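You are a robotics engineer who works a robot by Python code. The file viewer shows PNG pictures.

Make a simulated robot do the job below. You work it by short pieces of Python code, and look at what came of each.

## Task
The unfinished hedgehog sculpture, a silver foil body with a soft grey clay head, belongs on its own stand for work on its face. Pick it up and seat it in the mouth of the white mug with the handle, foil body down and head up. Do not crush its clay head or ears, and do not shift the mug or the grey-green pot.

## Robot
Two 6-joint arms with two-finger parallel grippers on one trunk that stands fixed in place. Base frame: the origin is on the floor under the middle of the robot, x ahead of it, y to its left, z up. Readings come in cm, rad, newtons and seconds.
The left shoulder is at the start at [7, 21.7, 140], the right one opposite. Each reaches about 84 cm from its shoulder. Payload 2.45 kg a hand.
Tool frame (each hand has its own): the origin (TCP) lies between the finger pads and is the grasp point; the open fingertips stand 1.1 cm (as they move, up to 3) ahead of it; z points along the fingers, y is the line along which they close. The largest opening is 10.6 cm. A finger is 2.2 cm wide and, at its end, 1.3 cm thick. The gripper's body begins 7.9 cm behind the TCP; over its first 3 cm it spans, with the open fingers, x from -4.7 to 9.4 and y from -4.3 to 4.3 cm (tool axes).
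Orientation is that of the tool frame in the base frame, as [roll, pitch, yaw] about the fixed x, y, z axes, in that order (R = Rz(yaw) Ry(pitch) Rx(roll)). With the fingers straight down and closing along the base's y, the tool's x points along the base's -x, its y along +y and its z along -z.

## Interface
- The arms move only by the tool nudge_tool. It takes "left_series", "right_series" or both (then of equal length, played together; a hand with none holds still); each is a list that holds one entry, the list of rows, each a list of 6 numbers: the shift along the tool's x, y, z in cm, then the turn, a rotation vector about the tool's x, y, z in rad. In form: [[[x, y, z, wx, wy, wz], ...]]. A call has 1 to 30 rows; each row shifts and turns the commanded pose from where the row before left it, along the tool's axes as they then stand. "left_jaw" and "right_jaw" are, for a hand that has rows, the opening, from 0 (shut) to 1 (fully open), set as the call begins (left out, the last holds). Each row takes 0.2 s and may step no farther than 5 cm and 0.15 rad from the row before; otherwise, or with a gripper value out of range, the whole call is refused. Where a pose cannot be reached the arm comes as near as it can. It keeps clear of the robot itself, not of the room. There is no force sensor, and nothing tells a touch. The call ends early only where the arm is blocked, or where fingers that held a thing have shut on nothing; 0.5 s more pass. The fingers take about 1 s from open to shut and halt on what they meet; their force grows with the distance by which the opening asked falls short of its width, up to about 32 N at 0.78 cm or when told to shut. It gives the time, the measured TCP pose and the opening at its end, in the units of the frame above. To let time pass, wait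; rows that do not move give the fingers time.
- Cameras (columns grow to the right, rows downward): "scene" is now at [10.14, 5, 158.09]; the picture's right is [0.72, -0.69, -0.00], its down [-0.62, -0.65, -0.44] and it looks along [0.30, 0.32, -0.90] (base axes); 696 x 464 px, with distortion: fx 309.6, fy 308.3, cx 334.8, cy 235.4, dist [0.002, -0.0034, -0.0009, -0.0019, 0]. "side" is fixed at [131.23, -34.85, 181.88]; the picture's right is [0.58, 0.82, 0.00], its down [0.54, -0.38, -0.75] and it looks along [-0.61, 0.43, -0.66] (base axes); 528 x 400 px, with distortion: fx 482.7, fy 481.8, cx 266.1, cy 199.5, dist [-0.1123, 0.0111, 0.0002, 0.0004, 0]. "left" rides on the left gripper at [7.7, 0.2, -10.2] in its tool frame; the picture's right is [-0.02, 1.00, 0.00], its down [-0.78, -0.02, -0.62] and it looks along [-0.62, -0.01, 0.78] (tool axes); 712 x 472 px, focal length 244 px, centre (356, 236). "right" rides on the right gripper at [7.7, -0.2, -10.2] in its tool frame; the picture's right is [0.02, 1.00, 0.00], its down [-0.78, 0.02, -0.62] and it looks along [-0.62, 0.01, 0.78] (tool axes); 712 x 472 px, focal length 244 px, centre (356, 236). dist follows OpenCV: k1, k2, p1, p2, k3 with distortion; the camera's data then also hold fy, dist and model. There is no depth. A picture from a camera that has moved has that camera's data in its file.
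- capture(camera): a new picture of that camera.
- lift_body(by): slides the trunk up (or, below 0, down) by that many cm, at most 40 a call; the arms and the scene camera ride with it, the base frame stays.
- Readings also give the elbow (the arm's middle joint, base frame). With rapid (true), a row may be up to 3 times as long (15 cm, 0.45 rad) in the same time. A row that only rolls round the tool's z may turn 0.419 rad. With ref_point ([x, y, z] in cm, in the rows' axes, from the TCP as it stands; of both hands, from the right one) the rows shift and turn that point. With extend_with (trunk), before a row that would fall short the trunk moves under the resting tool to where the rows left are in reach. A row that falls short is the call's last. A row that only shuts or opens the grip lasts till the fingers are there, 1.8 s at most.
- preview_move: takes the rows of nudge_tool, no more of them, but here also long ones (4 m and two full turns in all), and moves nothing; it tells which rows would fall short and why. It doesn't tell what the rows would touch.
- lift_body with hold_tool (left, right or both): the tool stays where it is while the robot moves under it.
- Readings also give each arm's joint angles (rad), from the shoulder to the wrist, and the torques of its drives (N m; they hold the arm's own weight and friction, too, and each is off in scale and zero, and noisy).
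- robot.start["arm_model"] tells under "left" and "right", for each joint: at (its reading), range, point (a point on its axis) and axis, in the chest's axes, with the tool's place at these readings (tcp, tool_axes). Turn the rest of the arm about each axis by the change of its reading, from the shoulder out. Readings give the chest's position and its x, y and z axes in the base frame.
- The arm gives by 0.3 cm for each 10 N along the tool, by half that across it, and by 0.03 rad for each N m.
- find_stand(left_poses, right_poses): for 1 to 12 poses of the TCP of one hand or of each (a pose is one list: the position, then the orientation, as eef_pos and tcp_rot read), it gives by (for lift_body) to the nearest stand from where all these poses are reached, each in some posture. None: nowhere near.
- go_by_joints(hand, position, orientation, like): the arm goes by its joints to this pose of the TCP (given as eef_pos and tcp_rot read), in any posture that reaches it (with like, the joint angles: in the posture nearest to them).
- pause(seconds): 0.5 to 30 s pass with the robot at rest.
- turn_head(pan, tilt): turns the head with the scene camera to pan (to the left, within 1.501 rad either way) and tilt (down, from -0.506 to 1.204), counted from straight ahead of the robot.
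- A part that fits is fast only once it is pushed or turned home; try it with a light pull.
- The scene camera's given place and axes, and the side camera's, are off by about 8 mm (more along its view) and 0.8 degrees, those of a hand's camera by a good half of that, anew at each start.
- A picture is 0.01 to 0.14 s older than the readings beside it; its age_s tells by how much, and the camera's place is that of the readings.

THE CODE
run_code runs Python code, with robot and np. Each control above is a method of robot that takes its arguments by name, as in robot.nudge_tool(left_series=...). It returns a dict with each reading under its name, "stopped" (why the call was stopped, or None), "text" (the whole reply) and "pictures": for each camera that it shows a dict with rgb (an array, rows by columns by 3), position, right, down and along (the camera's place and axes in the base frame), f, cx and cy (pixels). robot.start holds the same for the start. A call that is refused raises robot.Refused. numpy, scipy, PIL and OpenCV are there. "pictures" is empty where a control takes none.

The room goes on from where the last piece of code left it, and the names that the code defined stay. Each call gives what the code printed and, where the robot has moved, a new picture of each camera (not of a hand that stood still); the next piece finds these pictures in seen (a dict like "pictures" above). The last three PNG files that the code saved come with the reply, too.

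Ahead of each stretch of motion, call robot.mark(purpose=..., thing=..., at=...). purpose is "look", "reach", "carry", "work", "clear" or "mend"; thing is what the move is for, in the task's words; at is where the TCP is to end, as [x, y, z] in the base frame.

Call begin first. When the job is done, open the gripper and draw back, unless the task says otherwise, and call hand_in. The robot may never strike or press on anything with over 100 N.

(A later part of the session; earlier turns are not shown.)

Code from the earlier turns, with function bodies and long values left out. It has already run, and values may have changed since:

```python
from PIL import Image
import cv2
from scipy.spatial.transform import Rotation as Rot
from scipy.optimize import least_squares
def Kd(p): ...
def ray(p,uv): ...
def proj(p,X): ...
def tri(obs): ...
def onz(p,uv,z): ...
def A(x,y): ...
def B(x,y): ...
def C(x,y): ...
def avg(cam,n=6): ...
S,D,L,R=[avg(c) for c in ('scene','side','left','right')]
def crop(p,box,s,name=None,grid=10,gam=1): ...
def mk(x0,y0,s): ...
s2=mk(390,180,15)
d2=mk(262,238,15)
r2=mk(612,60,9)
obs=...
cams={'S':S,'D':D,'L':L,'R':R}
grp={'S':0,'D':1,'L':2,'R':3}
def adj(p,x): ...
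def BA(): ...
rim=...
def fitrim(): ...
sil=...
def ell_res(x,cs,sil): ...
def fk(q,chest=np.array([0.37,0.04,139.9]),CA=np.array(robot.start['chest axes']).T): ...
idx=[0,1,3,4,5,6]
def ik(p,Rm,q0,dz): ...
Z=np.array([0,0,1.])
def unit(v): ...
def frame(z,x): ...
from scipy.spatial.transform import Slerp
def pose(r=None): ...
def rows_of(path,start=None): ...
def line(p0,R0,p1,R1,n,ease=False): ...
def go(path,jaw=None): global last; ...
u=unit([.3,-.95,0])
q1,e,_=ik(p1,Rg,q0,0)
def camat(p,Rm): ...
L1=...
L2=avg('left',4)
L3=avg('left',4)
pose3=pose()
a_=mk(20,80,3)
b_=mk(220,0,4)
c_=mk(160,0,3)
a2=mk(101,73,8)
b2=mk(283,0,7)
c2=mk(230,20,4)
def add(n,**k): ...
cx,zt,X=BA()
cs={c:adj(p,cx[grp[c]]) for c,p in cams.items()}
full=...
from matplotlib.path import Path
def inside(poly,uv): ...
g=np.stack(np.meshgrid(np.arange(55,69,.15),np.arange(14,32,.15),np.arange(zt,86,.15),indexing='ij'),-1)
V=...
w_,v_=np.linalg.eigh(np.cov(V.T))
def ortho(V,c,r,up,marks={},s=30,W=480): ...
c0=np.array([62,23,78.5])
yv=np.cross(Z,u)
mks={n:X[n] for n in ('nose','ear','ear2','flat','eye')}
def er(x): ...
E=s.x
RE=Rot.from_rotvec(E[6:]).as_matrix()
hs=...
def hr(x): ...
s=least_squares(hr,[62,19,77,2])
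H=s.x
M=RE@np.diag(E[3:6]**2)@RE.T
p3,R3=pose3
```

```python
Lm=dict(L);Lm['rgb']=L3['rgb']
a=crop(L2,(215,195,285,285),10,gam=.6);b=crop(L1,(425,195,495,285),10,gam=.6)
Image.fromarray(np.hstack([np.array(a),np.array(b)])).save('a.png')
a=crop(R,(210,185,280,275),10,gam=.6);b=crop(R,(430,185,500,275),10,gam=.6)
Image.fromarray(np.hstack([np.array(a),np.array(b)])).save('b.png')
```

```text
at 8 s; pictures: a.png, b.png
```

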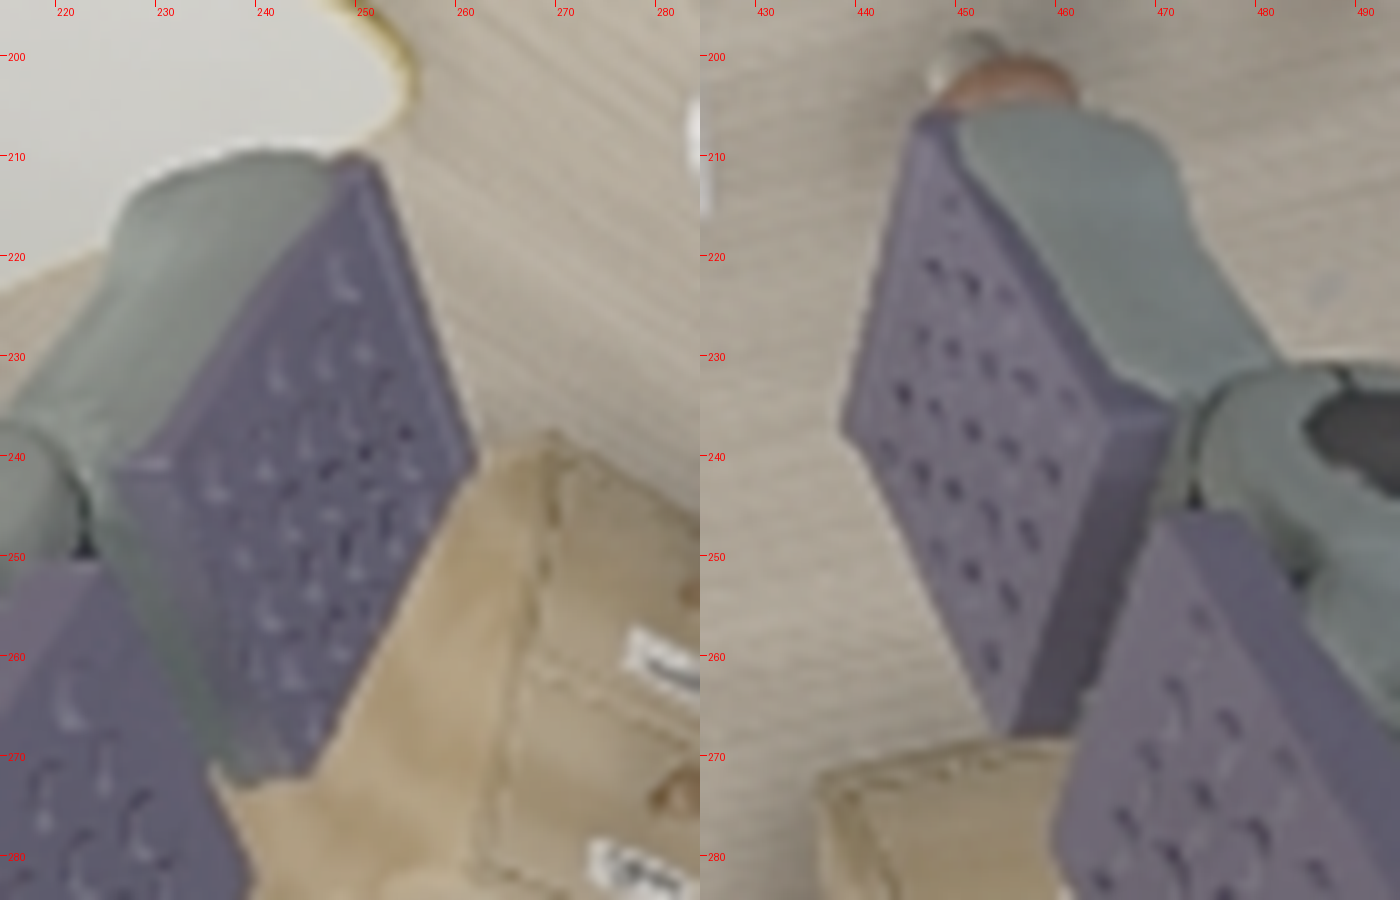

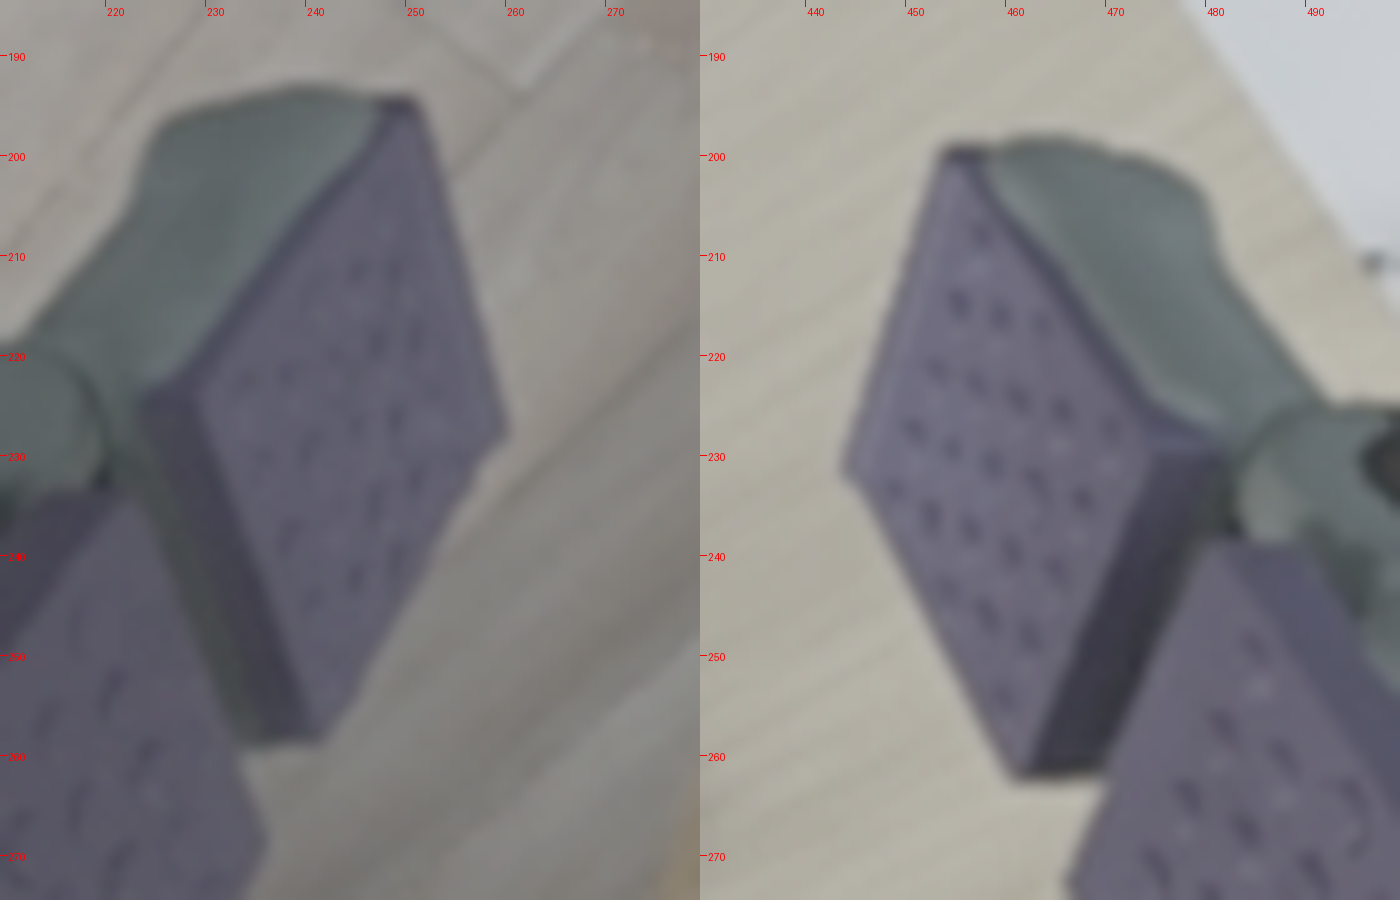

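```python
pads={'L':[((1,-1,0),(251.8,210.3)),((-1,-1,0),(262.6,240.8)),((-1,-1,1),(245.5,272)),((1,-1,1),(231.5,241)),((1,1,0),(446,205.6)),((-1,1,0),(438.3,237.5)),((-1,1,1),(455,268.2)),((1,1,1),(465,236))],
'R':[((1,-1,0),(251.2,194)),((-1,-1,0),(260.6,228)),((-1,-1,1),(241.7,259)),((1,-1,1),(228.7,224)),((1,1,0),(453.6,199)),((-1,1,0),(443.3,231.7)),((-1,1,1),(461.3,262.6)),((1,1,1),(475,229.5))]}
tp={'L':pose(robot.start),'R':(np.array(robot.start['right_eef_pos']),Rot.from_euler('xyz',robot.start['right_tcp_rot']).as_matrix())}
def BA():
    names=list(obs)
    X0=np.array([tri([(cams[c],uv) for c,uv in obs[n].items()])[0] for n in names])
    sig=np.array([[.5,.5,.8,.009,.009,.009]]*2+[[.28,.28,.45,.005,.005,.005]]*2)
    def f(x):
        cx=x[:24].reshape(4,6);zt=x[24];pw,pz0,pz1=x[25:28];X=x[28:].reshape(-1,3)
        cs={c:adj(p,cx[grp[c]]) for c,p in cams.items()}
        r=[(cx/sig).ravel(),[(pw-1.1)/.1,(pz0-1.1)/.15]]
        for c in pads:
            for (a,b,k),uv in pads[c]:
                r.append((proj(cs[c],tp[c][0]+tp[c][1]@np.array([a*pw,b*5.3,(pz0,pz1)[k]]))[0]-uv)/1.)
        for n,Xi in zip(names,X):
            for c,uv in obs[n].items(): r.append((proj(cs[c],Xi)[0]-uv)/(.5 if c in 'SDLR' else 1.))
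            if n[0]=='p' and n!='pot': r.append([(Xi[2]-zt)/.05])
            if n[0]=='t': r.append([(Xi[2]-zt-.45)/.2])
        return np.concatenate(r)
    s=least_squares(f,np.r_[np.zeros(24),75,1.1,1.1,-1.8,X0.ravel()],loss='soft_l1',x_scale='jac')
    cx=s.x[:24].reshape(4,6)
    print('rms',np.sqrt(np.mean(s.fun**2)),'zt,pad',s.x[24:28]);print(cx);print(s.fun[26:58])
    return cx,s.x[24],dict(zip(names,s.x[28:].reshape(-1,3)))
cx,zt,X=BA()
for n in ('mug','pot','nose','ear','ear2','flat','eye','t1a','t1b'):print(n,X[n])
cs={c:adj(p,cx[grp[c]]) for c,p in cams.items()}
mug=fitrim()
s=least_squares(er,E);E=s.x;print(E,np.std(s.fun));RE=Rot.from_rotvec(E[6:]).as_matrix()
s=least_squares(hr,H);H=s.x;print('head',H,unit(H[:3]-E[:3]))
# outline widths at mid height in (u,yv)
for k in '23':
    print(k,[tuple(np.round([(onz(cs[k],uv,78.5)-E[:3])@u,(onz(cs[k],uv,78.5)-E[:3])@yv],1).tolist()) for uv in sil[k]])
```

```text
rms 0.5942104724370519 zt,pad [74.996  1.06   1.006 -1.681]
[[ 0.488  0.339  0.902 -0.005  0.    -0.001]
 [-0.036 -0.153  1.703 -0.002  0.002  0.006]
 [ 0.576 -0.03  -0.309  0.008 -0.001  0.004]
 [-0.042  0.488  0.151  0.012  0.009  0.   ]]
[ 0.25  -0.099 -0.444 -0.491  0.963  1.172  1.142  0.202  0.558  0.151
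  1.038 -0.946 -1.319  0.956 -1.043  0.304 -0.681  0.219 -1.248 -0.472
  0.67   1.247  0.942  0.267  0.545 -0.441  0.793 -0.798 -1.291  0.961
 -1.021 -0.71 ]
mug [63.3   53.652 83.349]
pot [45.711 31.79  83.928]
nose [60.45  17.02  75.799]
ear [65.132 19.122 75.296]
ear2 [62.205 18.169 80.115]
flat [60.919 26.691 81.473]
eye [61.048 18.421 78.247]
t1a [64.695 17.151 75.47 ]
t1b [73.477 26.939 75.419]
rim [63.328 53.619 83.514  4.049] 0.08516914885576139
[61.59  23.931 78.49   3.416  4.693  3.561 -0.294  0.24   0.459] 0.20060876850674986
head [61.885 19.716 77.249  2.09 ] [ 0.067 -0.957 -0.282]
2 [(3.5, 2.4), (2.8, 2.8), (1.6, 3.3), (0.5, 3.5), (-0.7, 3.4), (-1.7, 2.9), (-2.7, 2.6), (-3.6, 1.8), (-4.3, 1.0), (-4.2, -1.4), (-3.6, -2.2), (-2.7, -2.8), (-1.0, -3.3), (0.4, -3.5), (1.4, -3.3), (2.2, -3.0)]
3 [(2.3, -2.7), (1.3, -3.3), (0.1, -3.5), (-1.3, -3.4), (-2.1, -3.4), (-3.5, -2.8), (-4.9, -2.4), (-5.6, -1.6), (-5.0, 1.5), (-4.2, 2.3), (-3.1, 3.2), (-1.6, 3.6), (-0.1, 3.7), (1.5, 3.3), (2.6, 2.8), (3.5, 2.4), (4.3, 1.8), (4.8, 1.1)]
at 8 s; pictures: none, as the robot has not moved
```

```python
t=np.radians(33);Rg=frame(-np.cos(t)*Z-np.sin(t)*u,u)
pg=E[:3]+.6*u+.2*Z-1.0*Rg[:,2];print(pg)
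for dz in (-25,-26):
    qg,e,pts=ik(pg,Rg,q1,dz);print(qg,e)
print('ok',e)
robot.mark(purpose='reach',thing='hedgehog sculpture',at=[float(v) for v in pg])
last=robot.lift_body(by=-5.5);print(last['left_eef_pos'],last['right_eef_pos'],last['stopped'])
L4=avg('left',4);pose4=pose()
cs['4']=adj(L4,cx[2])
crop(L4,(230,40,470,280),4,'a.png')
print({n:proj(cs['4'],X[n])[0] for n in ('nose','ear','ear2','flat','eye')})
```

```text
[61.934 22.839 79.528]
[ 1.061 -0.166  0.     0.425 -0.6   -1.746  2.003] 3.2546883015522527e-14
[ 1.042 -0.168  0.     0.49  -0.609 -1.785  1.976] 3.899567255267854e-14
ok 3.899567255267854e-14
[62.0, 22.32, 82.19] [64.08, -21.6, 77.05] None
{'nose': array([399.784,  78.226]), 'ear': array([303.649,  88.006]), 'ear2': array([362.357, 143.964]), 'flat': array([343.945, 258.65 ]), 'eye': array([382.022, 128.871])}
at 10 s; pictures: scene, right, left, side, a.png
```

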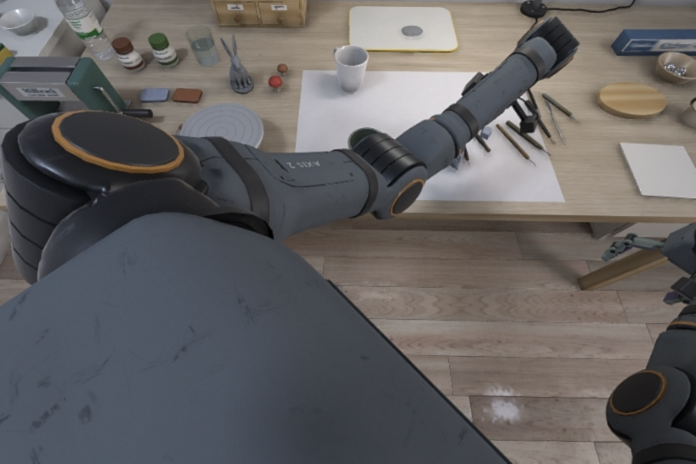

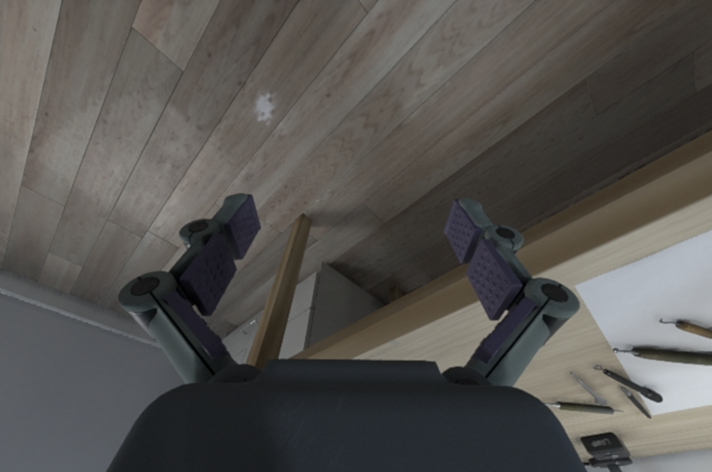

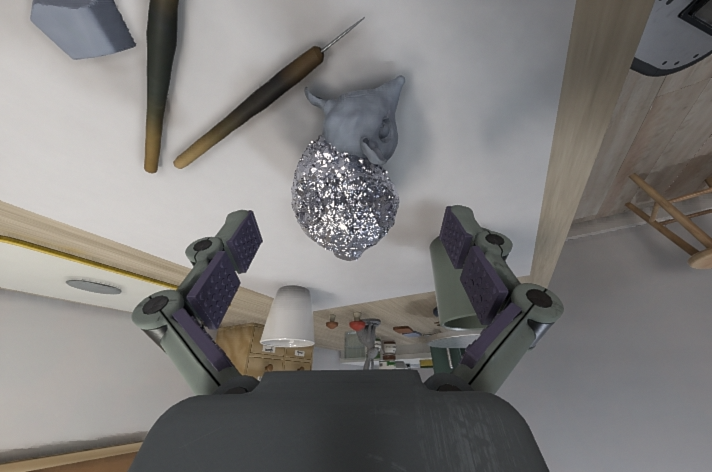

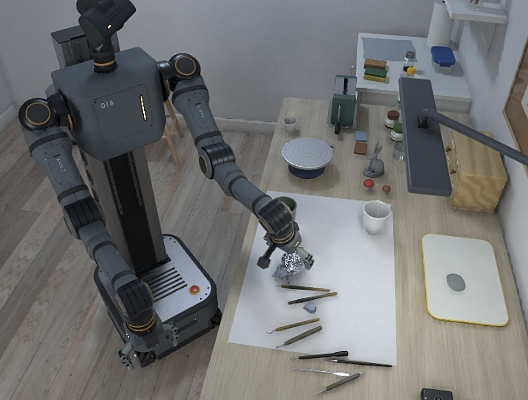

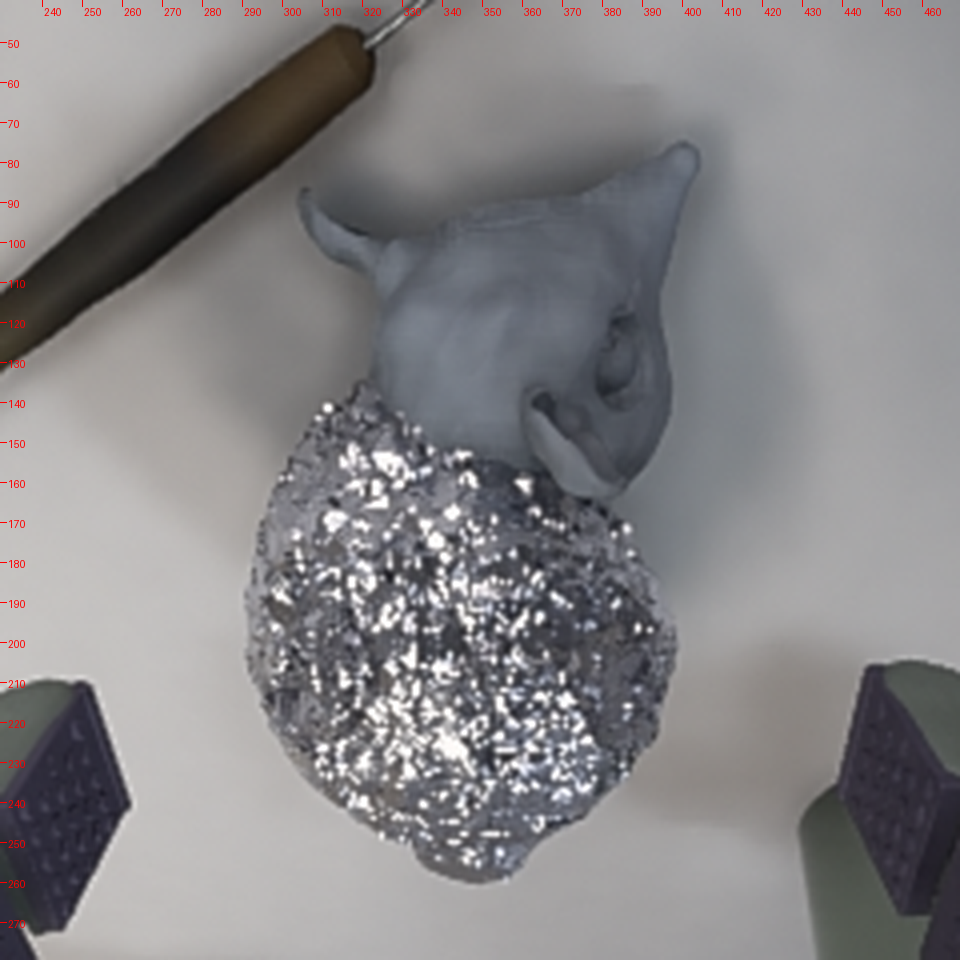

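```python
pg=E[:3]+.55*u+.25*Z-1.0*Rg[:,2]
go(line(*pose(),pg,Rg,5,True),jaw=8.4/10.6)
L5=avg('left',3);pose5=pose();cs['5']=adj(L5,cx[2])
crop(L5,(230,90,470,330),4,'a.png')
last=robot.nudge_tool(left_series=[[[0,0,0,0,0,0]]*2],left_jaw=6.4/10.6);print(last['text'])
L6=avg('left',3);pose6=pose();cs['6']=adj(L6,cx[2])
crop(L6,(230,90,470,330),4,'b.png')
```

```text
stopped None [62.09, 22.95, 79.54] [3.139, 0.575, -1.272] w 8.44 q [0.993, -0.171, 0.0, 0.572, -0.621, -1.805, 1.95] chest [0.47, -0.05, 114.43]
time_s: 13.1
left_eef_pos: [62.08, 22.94, 79.55]
left_tcp_rot: [3.139, 0.577, -1.272]
left_gripper_width: 6.74
left_joint angles: [0.998, -0.171, 0.0, 0.565, -0.621, -1.805, 1.951]
left_joint torques: [21.7, -1.97, 0.37, 7.56, -0.75, -0.5, 0.0]
left_elbow: [32.88, 16.63, 101.13]
right_eef_pos: [64.1, -21.6, 77.0]
right_tcp_rot: [-3.141, -0.003, -3.141]
right_gripper_width: 10.59
right_joint angles: [0.857, 0.0, 0.0, 0.862, -0.002, -1.717, 0.0]
right_joint torques: [18.02, -0.17, -0.03, 8.5, -0.03, -0.04, 0.0]
right_elbow: [31.44, -21.36, 97.14]
left joints allow a turn about the tool's z of: [4.887, -1.047]
trunk travel left (down, up): [-61.7, 32.3]
chest position: [0.48, -0.05, 114.43]
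chest axes: [[1.0, 0.0, -0.0043], [0.0, 1.0, 0.0002], [0.0043, -0.0002, 1.0]]
head pan, tilt: [0.803, 1.112]
at 13 s; pictures: scene, left, side, a.png, b.png
```

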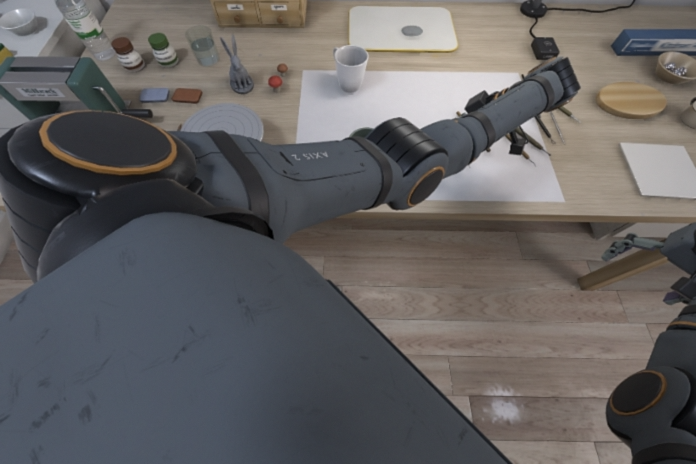

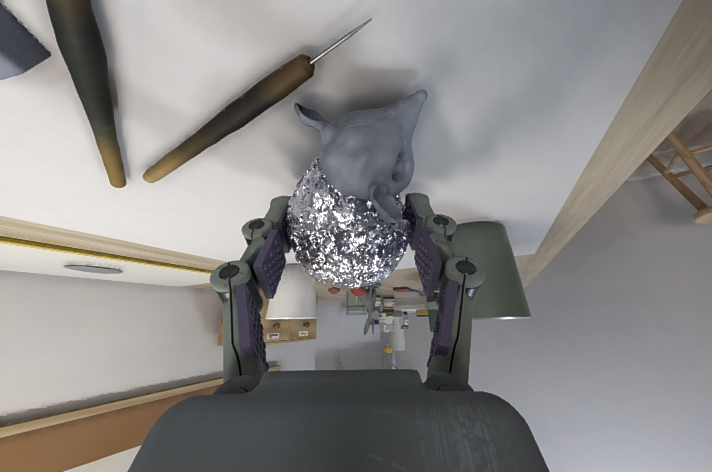

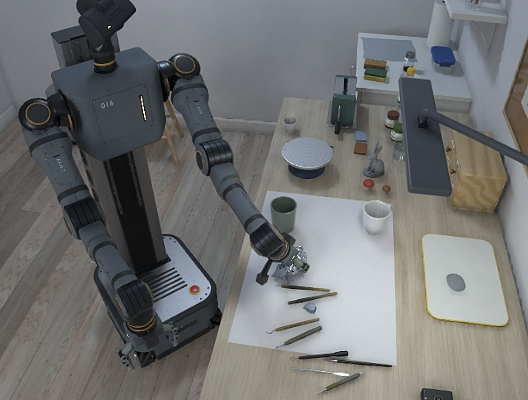

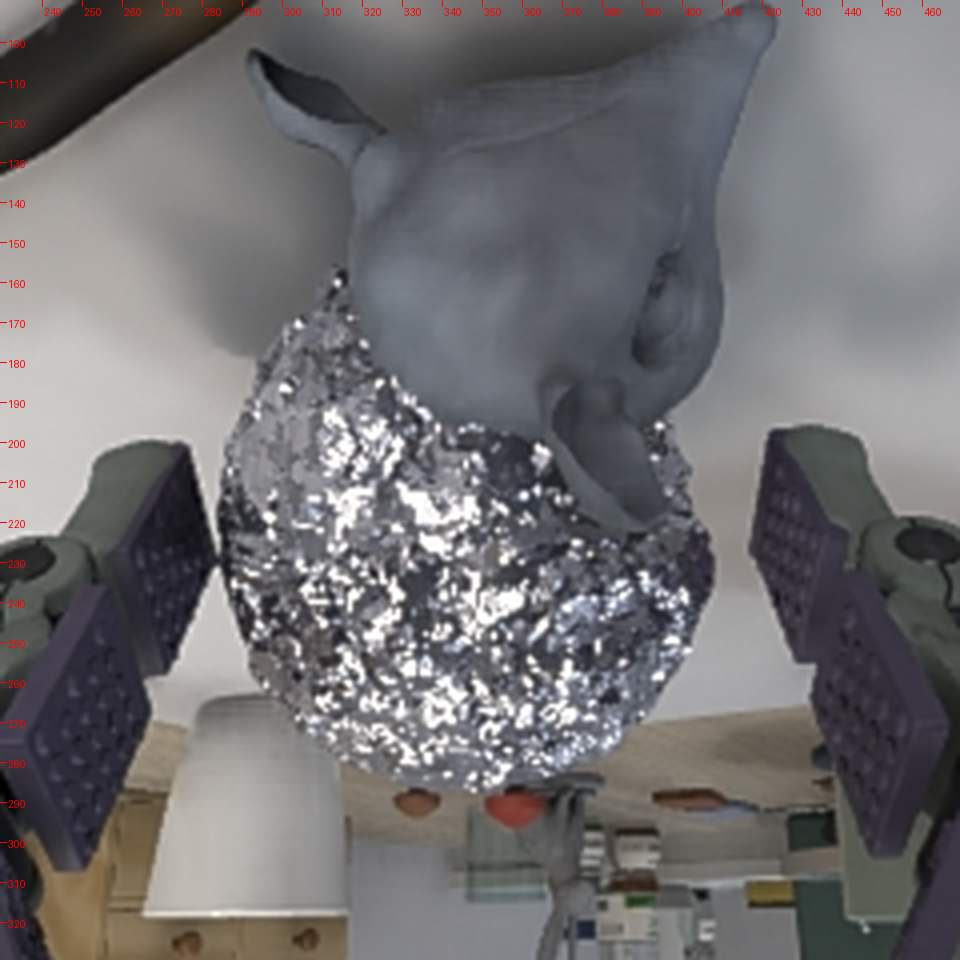

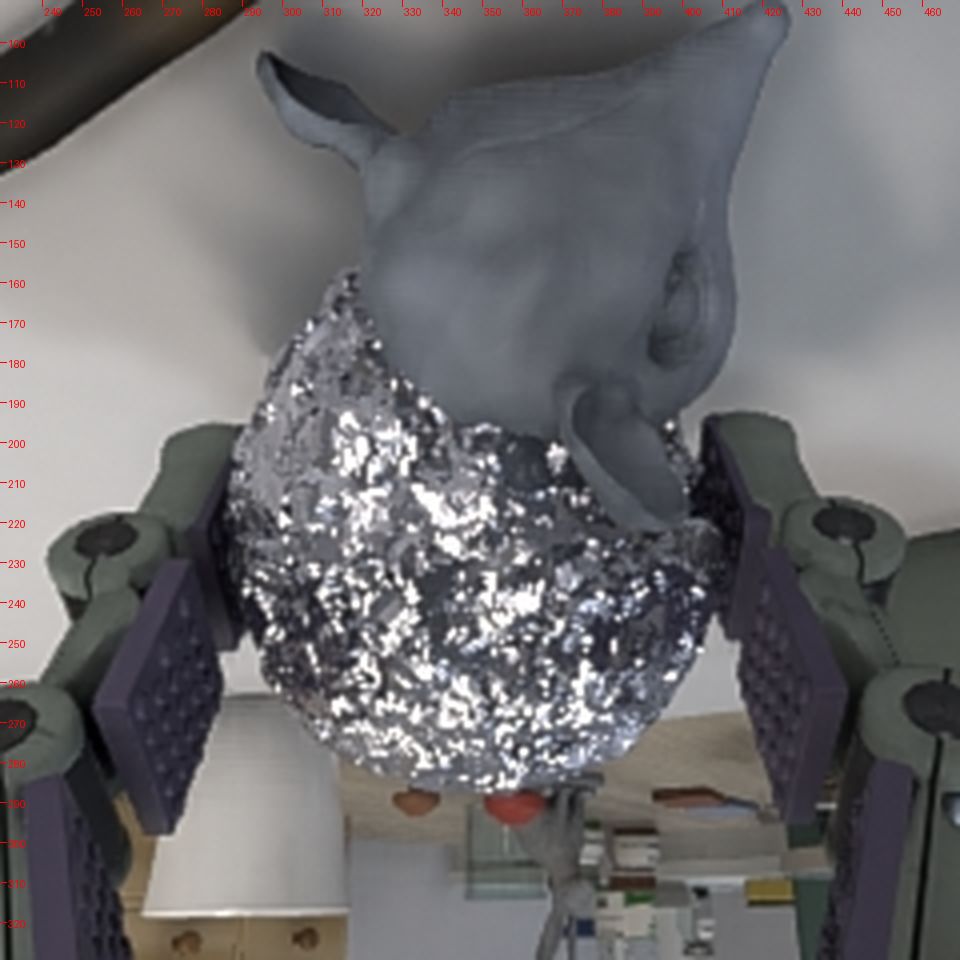

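```python
e4=mk(230,40,4);e5=mk(230,90,4)
sil['4']=[e4(*q) for q in [(360,380),(320,405),(280,470),(255,540),(244,620),(252,690),(275,740),(320,795),(370,830),(412,848),(535,848),(580,820),(630,775),(662,720),(678,650),(662,585),(630,520)]]
full['4']=sil['4'][:10]+[e4(*q) for q in [(435,873),(475,885),(515,877)]]+sil['4'][10:]+[e4(*q) for q in [(620,495),(655,450),(672,400),(660,290),(700,150),(680,140),(590,190),(480,208),(410,240),(360,232),(305,185),(300,220),(325,255),(375,285)]]
sil['5']=[e5(*q) for q in [(340,265),(285,322),(250,395),(222,465),(215,520),(225,590),(248,670),(275,715),(320,755),(400,782),(470,794),(540,786),(610,752),(660,700),(700,630),(715,560),(695,490),(680,430)]]
full['5']=sil['5']+[e5(*q) for q in [(680,400),(715,355),(724,290),(720,190),(778,20),(760,0),(630,60),(440,95),(390,130),(252,45),(265,120),(350,175),(350,260)]]
V=g.reshape(-1,3)
for k in full: V=V[inside(full[k],proj(cs[k],V))]
s=least_squares(er,E);E=s.x;RE=Rot.from_rotvec(E[6:]).as_matrix();print(E,np.std(s.fun));print(RE);print(unit(H[:3]-E[:3]))
p6,R6=pose6
sh=np.array([0,.16,0])
Vt=(V-p6)@R6+sh;ct=R6.T@(E[:3]-p6)+sh;ht=R6.T@(H[:3]-p6)+sh;print(ct,ht)
mt={n:R6.T@(X[n]-p6)+sh for n in ('nose','ear','ear2','flat','eye')}
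te=np.radians(17)
def Rplace(yaw,te=te):
    h=np.array([np.cos(np.radians(yaw)),np.sin(np.radians(yaw)),0]);return frame(np.cos(te)*h-np.sin(te)*Z,Z)
Rp=Rplace(0);ex,ey=np.eye(3)[:2]
mk2={n:Rp@v for n,v in mt.items()};mk2['tcp']=np.zeros(3);mk2['tipL']=Rp@[-1.1,3.4,2.4];mk2['tipR']=Rp@[-1.1,-3.4,2.4];mk2['head']=Rp@ht
W=Vt@Rp.T
Image.fromarray(np.hstack([ortho(W,Rp@ct,ex,ey,mk2),ortho(W,Rp@ct,ex,Z,mk2),ortho(W,Rp@ct,ey,Z,mk2)])).save('a.png')
for uv in (e5(143,915),e5(348,915)):
    o,v=ray(cs['5'],uv);d=(mug[:3]-o)@v;print('rim edge',o+d*v,np.linalg.norm(o+d*v-mug[:3]))
qn=np.array(last['left_joint angles'])
for yaw in (-25,-15,-5,5):
    Rp=Rplace(yaw)
    for zz in (92,84.5):
        q,e,pts=ik(np.r_[mug[:2],zz]-Rp@ct,Rp,[.3,.8,0,1,1.9,-.8,1.9],-25.5);print(yaw,zz,q,round(e,2),pts[3],pts[5])
print('rabbit',tri([(cs['S'],(262,149)),(cs['L'],(548,111)),(cs['1'],(514,170))]),tri([(cs['1'],(548,215)),(cs['L'],(603,150))]))
```

```text
[61.591 23.919 78.513  3.41   4.686  3.677 -0.271 -0.043  0.481] 0.1882312531061561
[[ 0.886 -0.451 -0.104]
 [ 0.462  0.852  0.247]
 [-0.023 -0.267  0.963]]
[ 0.067 -0.956 -0.287]
[-0.339  0.335  1.459] [3.789 1.295 0.282]
rim edge [67.5   53.364 83.381] 4.182025220936984
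rim edge [59.597 53.147 83.479] 3.7601206111070087
-25 92 [ 0.388  0.979  0.     0.977  2.064 -0.961  1.819] 0.0 [ 15.953  46.241 100.191] [43.485 63.232 99.102]
-25 84.5 [ 0.465  0.848  0.     0.737  2.049 -1.016  1.592] 0.0 [18.397 43.857 98.163] [43.486 63.233 91.603]
-15 92 [ 0.158  1.074  0.     1.229  2.112 -0.622  1.992] 0.0 [ 12.08   47.701 100.888] [42.117 59.639 99.1  ]
-15 84.5 [ 0.219  0.905  0.     1.047  2.121 -0.679  1.762] 0.0 [13.81  44.945 97.138] [42.117 59.64  91.602]
-5 92 [ 0.008  1.144  0.     1.414  1.886 -0.329  2.362] 0.0 [  9.986  48.632 102.141] [41.392 55.864 99.097]
-5 84.5 [ 0.076  0.934  0.     1.251  1.983 -0.383  2.026] 0.0 [11.219 45.472 97.022] [41.393 55.865 91.6  ]
5 92 [-0.02   1.131  0.     1.492  1.275 -0.237  3.002] 1.1 [  9.63   48.477 101.723] [41.48  53.435 98.741]
5 84.5 [ 0.01   0.921  0.     1.396  1.174 -0.207  2.884] 0.0 [10.059 45.235 96.46 ] [41.334 52.022 91.593]
rabbit (array([43.269, 74.989, 74.614]), array([0.307, 0.141, 0.206])) (array([44.622, 74.039, 87.422]), array([0.106, 0.106]))
at 13 s; pictures: a.png
```

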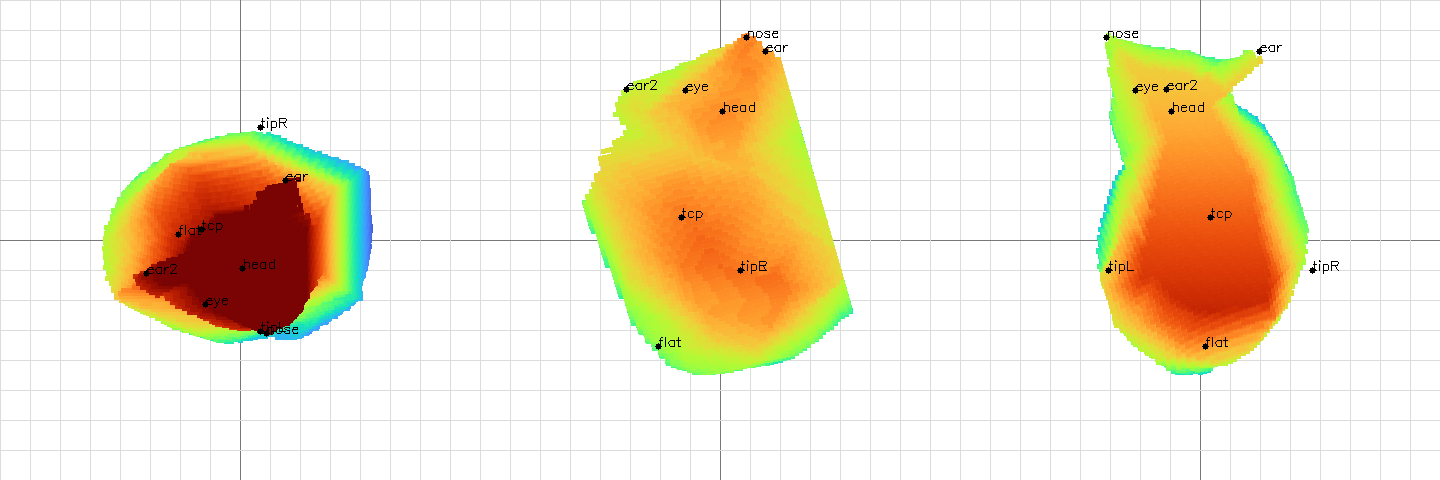

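```python
print({n:(proj(cs['6'],p6+R6@mt[n])[0]-e5(*q)) for n,q in {'nose':(775,12),'ear':(266,54),'ear2':(620,520),'eye':(675,305)}.items()})
ct=np.array([-.34,0,1.46])
Rp=Rplace(-20)
cA=p6+R6@ct;cB=np.r_[mug[:2],91.5]
N=26
sl=Slerp([0,1],Rot.from_matrix([R6,Rp]));print('angle',np.linalg.norm(Rot.from_matrix(R6.T@Rp).as_rotvec()))
P1=cA+[0,0,15];P2=cB+[-2,-10,4]
path=[];q=qn
for i in range(1,N+1):
    t=i/N;s_t=.5*t+.5*(3*t*t-2*t**3)
    c=(1-s_t)**3*cA+3*(1-s_t)**2*s_t*P1+3*(1-s_t)*s_t**2*P2+s_t**3*cB
    r=np.clip((t-.08)/.92,0,1);r=.6*r+.4*(3*r*r-2*r**3)
    Rm=sl(min(r,1)).as_matrix();p=c-Rm@ct;path.append((p,Rm))
    qq,e,pts=ik(p,Rm,q,-25.5)
    fa=pts[3]+np.linspace(0,1,20)[:,None]*(pts[5]-pts[3]);hd=pts[5]+np.linspace(0,1,20)[:,None]*(p-pts[5])
    print(i,c,qq[idx],round(e,2),'dq',round(abs(qq-q).max(),2),'low',round((Vt[::20]@Rm.T+p)[:,2].min(),1),'wr',pts[5],'pot',round(np.linalg.norm(np.r_[fa,hd]-X['pot'],axis=1).min(),1));q=qq
print(max(np.linalg.norm(r[3:]) for r in rows_of(path)))
print(robot.preview_move(left_series=[rows_of(path)])['text'])
```

```text
{'nose': array([ 2.669, -0.028]), 'ear': array([ 1.937, -2.397]), 'ear2': array([ -7.044, -17.099]), 'eye': array([2.237, 0.132])}
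angle 2.0047665475091354
1 [61.757 23.999 79.457] [ 1.048 -0.167  0.494 -0.61  -1.791  1.964] 0.0 dq 0.07 low 75.9 wr [65.61  11.662 98.679] pot 18.9
2 [61.756 24.099 80.536] [ 1.036 -0.167  0.549 -0.619 -1.826  1.937] 0.0 dq 0.06 low 77.0 wr [65.608 11.762 99.758] pot 18.7
3 [61.752 24.301 81.714] [ 0.986 -0.158  0.694 -0.6   -1.874  1.905] 0.0 dq 0.14 low 78.1 wr [ 65.16   12.686 101.463] pot 18.4
4 [61.746 24.632 82.954] [ 0.948 -0.142  0.822 -0.566 -1.914  1.885] 0.0 dq 0.13 low 79.1 wr [ 64.567  13.924 103.299] pot 18.2
5 [61.74  25.115 84.221] [ 0.919 -0.12   0.936 -0.518 -1.949  1.876] 0.0 dq 0.11 low 80.2 wr [ 63.856  15.432 105.156] pot 18.0
6 [61.732 25.766 85.482] [ 0.895 -0.089  1.039 -0.455 -1.978  1.878] 0.0 dq 0.1 low 81.3 wr [ 63.026  17.214 106.969] pot 17.8
7 [61.725 26.597 86.707] [ 0.875 -0.05   1.133 -0.375 -2.003  1.892] 0.0 dq 0.09 low 82.4 wr [ 62.077  19.267 108.677] pot 17.7
8 [61.72  27.61  87.871] [ 0.857 -0.001  1.213 -0.282 -2.007  1.921] 0.36 dq 0.09 low 83.4 wr [ 61.073  21.508 110.019] pot 17.6
9 [61.719 28.801 88.95 ] [ 0.836  0.06   1.289 -0.166 -2.007  1.963] 0.6 dq 0.12 low 84.4 wr [ 59.9    24.053 111.212] pot 17.6
10 [61.724 30.161 89.927] [ 0.816  0.135  1.359 -0.027 -2.007  2.019] 0.53 dq 0.14 low 85.3 wr [ 58.579  26.868 112.322] pot 17.7
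11 [61.736 31.671 90.789] [ 0.799  0.22   1.415  0.123 -2.007  2.086] 0.07 dq 0.15 low 86.1 wr [ 57.236  29.757 113.386] pot 18.0
12 [61.758 33.308 91.525] [ 0.773  0.313  1.458  0.283 -1.97   2.16 ] 0.0 dq 0.16 low 86.8 wr [ 55.858  32.737 113.917] pot 18.3
13 [61.793 35.046 92.131] [ 0.74   0.415  1.49   0.449 -1.906  2.234] 0.0 dq 0.17 low 87.4 wr [ 54.442  35.782 114.084] pot 18.8
14 [61.841 36.852 92.605] [ 0.699  0.522  1.51   0.613 -1.817  2.301] 0.0 dq 0.16 low 87.9 wr [ 53.023  38.823 113.933] pot 19.4
15 [61.905 38.695 92.951] [ 0.65   0.629  1.518  0.771 -1.707  2.355] 0.0 dq 0.16 low 88.3 wr [ 51.628  41.804 113.475] pot 20.1
16 [61.984 40.541 93.174] [ 0.594  0.733  1.513  0.922 -1.579  2.391] 0.0 dq 0.15 low 88.6 wr [ 50.282  44.675 112.732] pot 20.9
17 [62.08  42.358 93.283] [ 0.532  0.829  1.498  1.065 -1.442  2.408] 0.0 dq 0.14 low 88.8 wr [ 49.01   47.387 111.733] pot 21.8
18 [62.192 44.114 93.289] [ 0.467  0.913  1.473  1.204 -1.303  2.404] 0.0 dq 0.14 low 88.8 wr [ 47.83   49.902 110.516] pot 22.8
19 [62.318 45.783 93.207] [ 0.404  0.98   1.44   1.34  -1.171  2.378] 0.0 dq 0.14 low 88.7 wr [ 46.76   52.189 109.126] pot 23.7
20 [62.456 47.34  93.051] [ 0.348  1.029  1.4    1.474 -1.055  2.332] 0.0 dq 0.13 low 88.6 wr [ 45.809  54.227 107.61 ] pot 24.7
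21 [62.604 48.768 92.838] [ 0.302  1.059  1.355  1.605 -0.96   2.268] 0.0 dq 0.13 low 88.4 wr [ 44.984  56.003 106.018] pot 25.5
22 [62.757 50.051 92.584] [ 0.27   1.071  1.308  1.73  -0.887  2.192] 0.0 dq 0.12 low 88.2 wr [ 44.286  57.516 104.399] pot 26.3
23 [62.912 51.181 92.306] [ 0.251  1.069  1.259  1.845 -0.837  2.111] 0.0 dq 0.12 low 88.0 wr [ 43.709  58.77  102.803] pot 27.0
24 [63.062 52.152 92.022] [ 0.242  1.059  1.211  1.949 -0.805  2.031] 0.0 dq 0.1 low 87.8 wr [ 43.246  59.781 101.277] pot 27.6
25 [63.203 52.964 91.748] [ 0.241  1.043  1.166  2.039 -0.785  1.956] 0.0 dq 0.09 low 87.5 wr [42.884 60.567 99.864] pot 28.1
26 [63.328 53.619 91.5  ] [ 0.245  1.026  1.125  2.116 -0.775  1.891] 0.0 dq 0.08 low 87.2 wr [42.607 61.151 98.603] pot 28.4
0.10046988774885664
left hand would fall short: row 8, 9, 10 (row 8: joint 5 at its end (1 is at the shoulder); short by 1.6 cm and 0.087 rad; another posture of the arm reaches the last pose; with extend_with the robot looks for a place from which the rows are in reach)
at 13 s; pictures: scene, side
```

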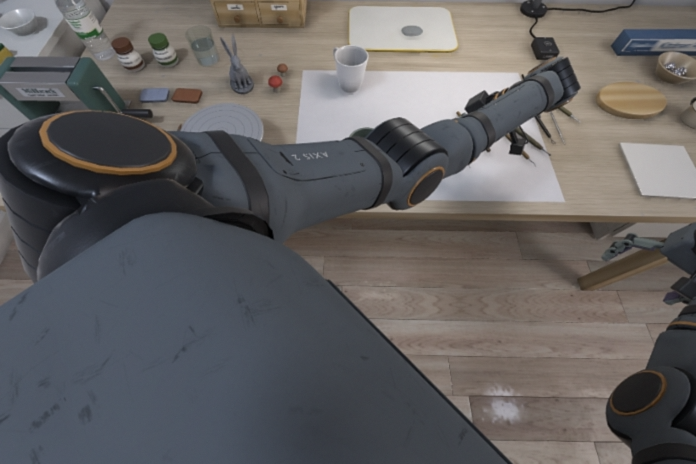

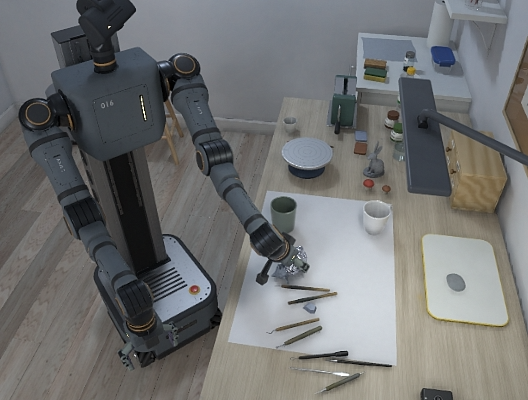

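```python
qB=q.copy()
P1=cA+[1,0,13];P2=cB+[1,-10,4]
path=[];q=qn;m5=0
for i in range(1,N+1):
    t=i/N;s_t=.5*t+.5*(3*t*t-2*t**3)
    c=(1-s_t)**3*cA+3*(1-s_t)**2*s_t*P1+3*(1-s_t)*s_t**2*P2+s_t**3*cB
    r=np.clip((t-.08)/.92,0,1);r=min(.6*r+.4*(3*r*r-2*r**3),1)
    Rm=Rot.from_rotvec([0,-.2*np.sin(np.pi*r),0]).as_matrix()@sl(r).as_matrix()
    p=c-Rm@ct;path.append((p,Rm))
    qq,e,pts=ik(p,Rm,q,-25.5);m5=min(m5,qq[5]);q=qq
mr=max(np.linalg.norm(r[3:]) for r in rows_of(path))
tx=robot.preview_move(left_series=[rows_of(path)])['text'];print(tx,m5,mr,[round((Vt[::20]@Rm.T+p)[:,2].min(),1) for p,Rm in path])
if 'every row' in tx and mr<.15:
    robot.mark(purpose='carry',thing='hedgehog sculpture',at=[float(v) for v in np.r_[mug[:2],84.8]-Rp@ct])
    go(path)
    L7=avg('left',4);S7=avg('scene',5);D7=avg('side',5);pose7=pose()
    cs['7']=adj(L7,cx[2]);cs['S7']=adj(S7,cx[0]);cs['D7']=adj(D7,cx[1])
    crop(L7,(230,80,470,320),4,'a.png')
    crop(S7,(305,0,395,100),10,'b.png')
    crop(D7,(335,150,425,245),10,'c.png')
```

```text
every row is in reach -1.9298528437773421 0.10708331598278926 [np.float64(75.8), np.float64(76.8), np.float64(77.7), np.float64(78.6), np.float64(79.6), np.float64(80.6), np.float64(81.6), np.float64(82.6), np.float64(83.5), np.float64(84.5), np.float64(85.3), np.float64(86.2), np.float64(86.9), np.float64(87.4), np.float64(87.9), np.float64(88.2), np.float64(88.4), np.float64(88.5), np.float64(88.5), np.float64(88.5), np.float64(88.4), np.float64(88.2), np.float64(88.0), np.float64(87.7), np.float64(87.4), np.float64(87.2)]
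stopped None [61.88, 54.08, 92.19] [3.133, -1.277, -0.334] w 6.74 q [0.182, 1.063, 0.0, 1.176, 2.176, -0.726, 1.888] chest [0.37, 0.16, 114.37]
at 20 s; pictures: scene, left, side, a.png, b.png, c.png
```

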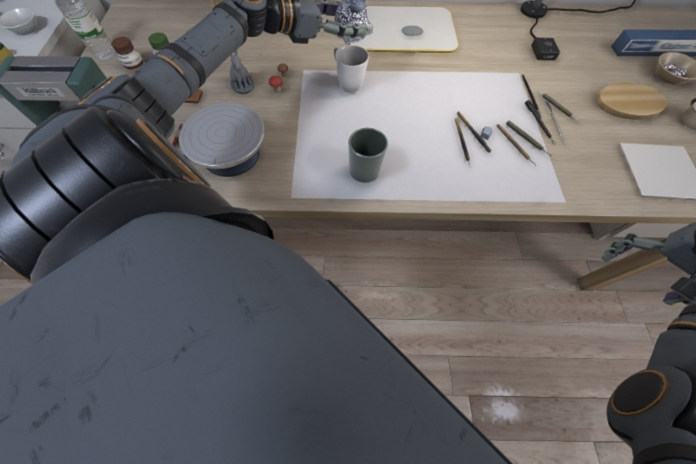

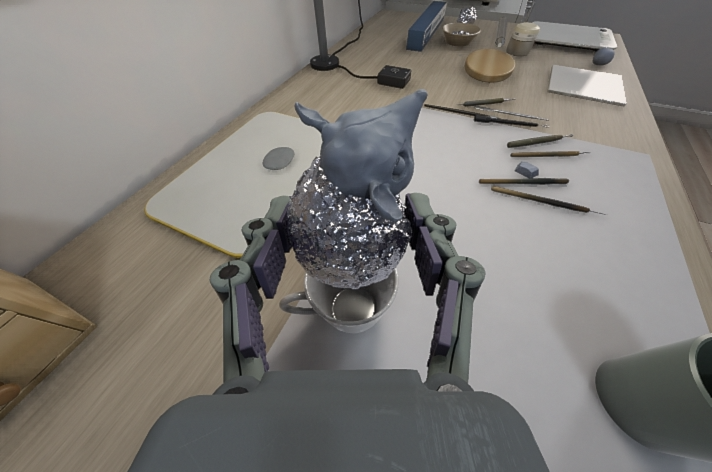

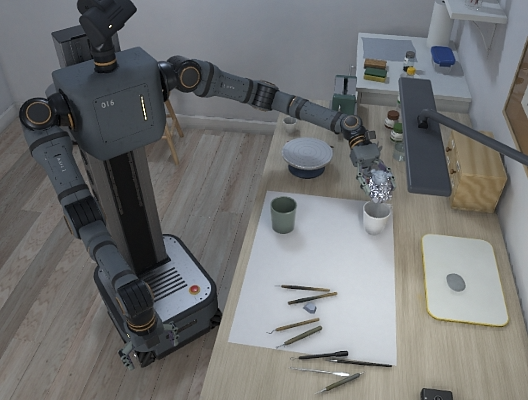

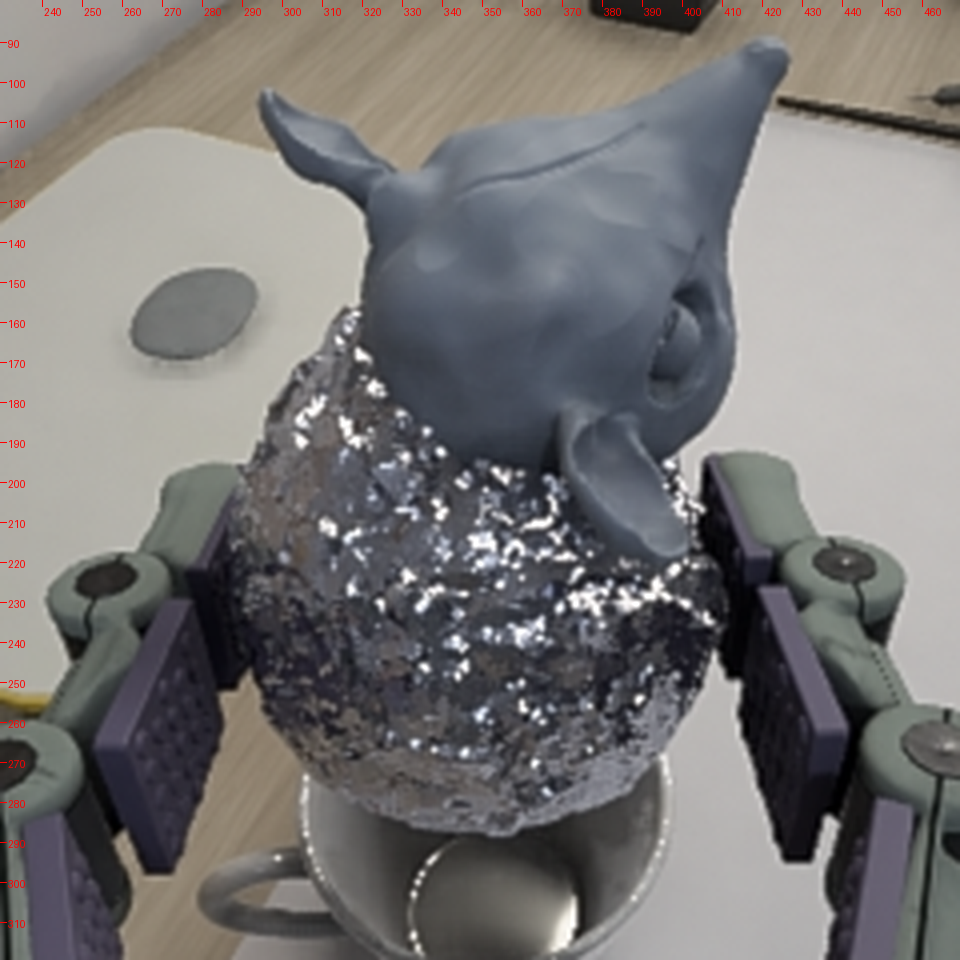

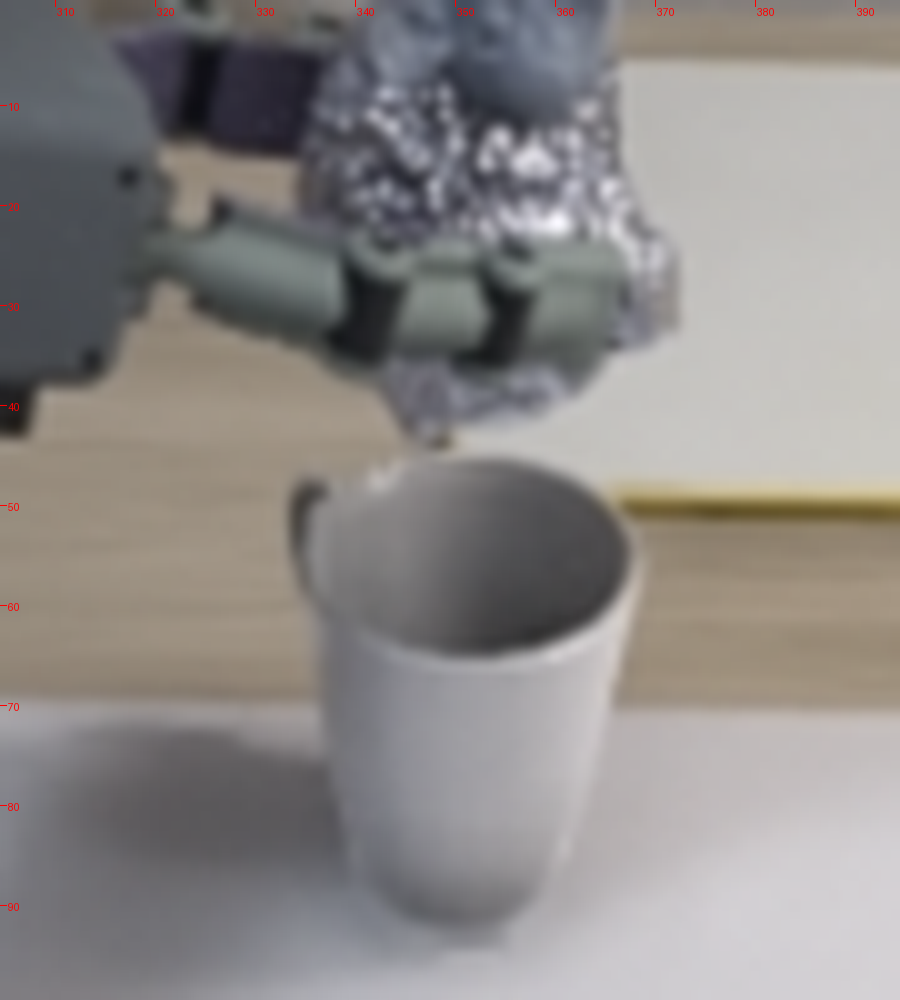

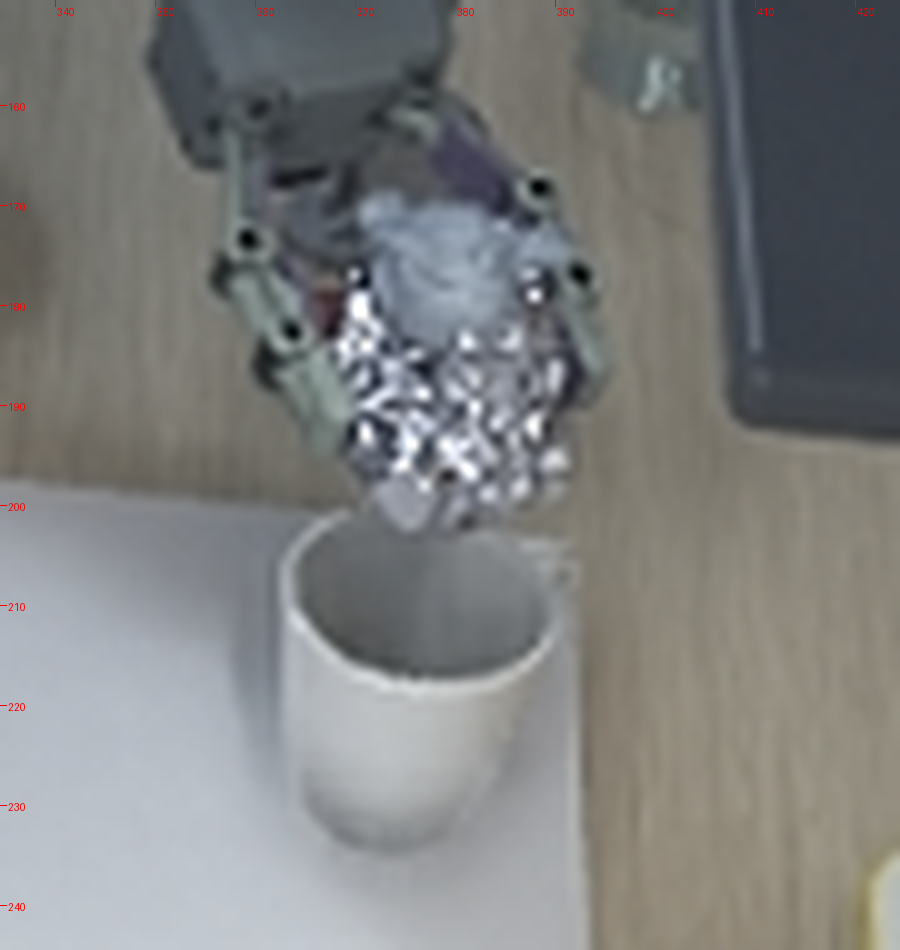

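```python
p7,R7=pose7
sh2=np.array([0,-.13,0]);Vt2=Vt+sh2;mt2={n:v+sh2 for n,v in mt.items()}
def over(k,box,s,pose_,Vt_,name=None):
    p,Rm=pose_;im=np.array(crop(cs[k],box,s))
    f=lambda P_:((proj(cs[k],P_)-np.array(box[:2])+.5)*s).astype(np.int32)
    a=np.linspace(0,2*np.pi,40)
    for q in f(mug[:3]+mug[3]*np.c_[np.cos(a),np.sin(a),0*a]):cv2.circle(im,tuple(map(int,q)),2,(255,0,0),-1)
    m=np.zeros(im.shape[:2],np.uint8)
    for q in f(Vt_@Rm.T+p):cv2.circle(m,tuple(map(int,q)),3,1,-1)
    cv2.drawContours(im,cv2.findContours(m,cv2.RETR_EXTERNAL,cv2.CHAIN_APPROX_NONE)[0],-1,(0,255,0),1)
    pts=dict(mt2);pts.update({f'{a}{b}':np.array([a*1.1,b*3.37,2.3]) for a in (1,-1) for b in (1,-1)})
    for n,v in pts.items():
        q=tuple(map(int,f(Rm@v+p)[0]));cv2.circle(im,q,3,(255,255,0),-1);cv2.putText(im,n,q,0,.45,(255,255,0))
    if name:Image.fromarray(im).save(name)
    return im
over('S7',(305,0,395,100),10,pose7,Vt2,'b.png');over('D7',(335,150,425,245),10,pose7,Vt2,'c.png');over('7',(260,190,440,350),5,pose7,Vt2,'a.png');
```

```text
at 20 s; pictures: b.png, c.png, a.png
```

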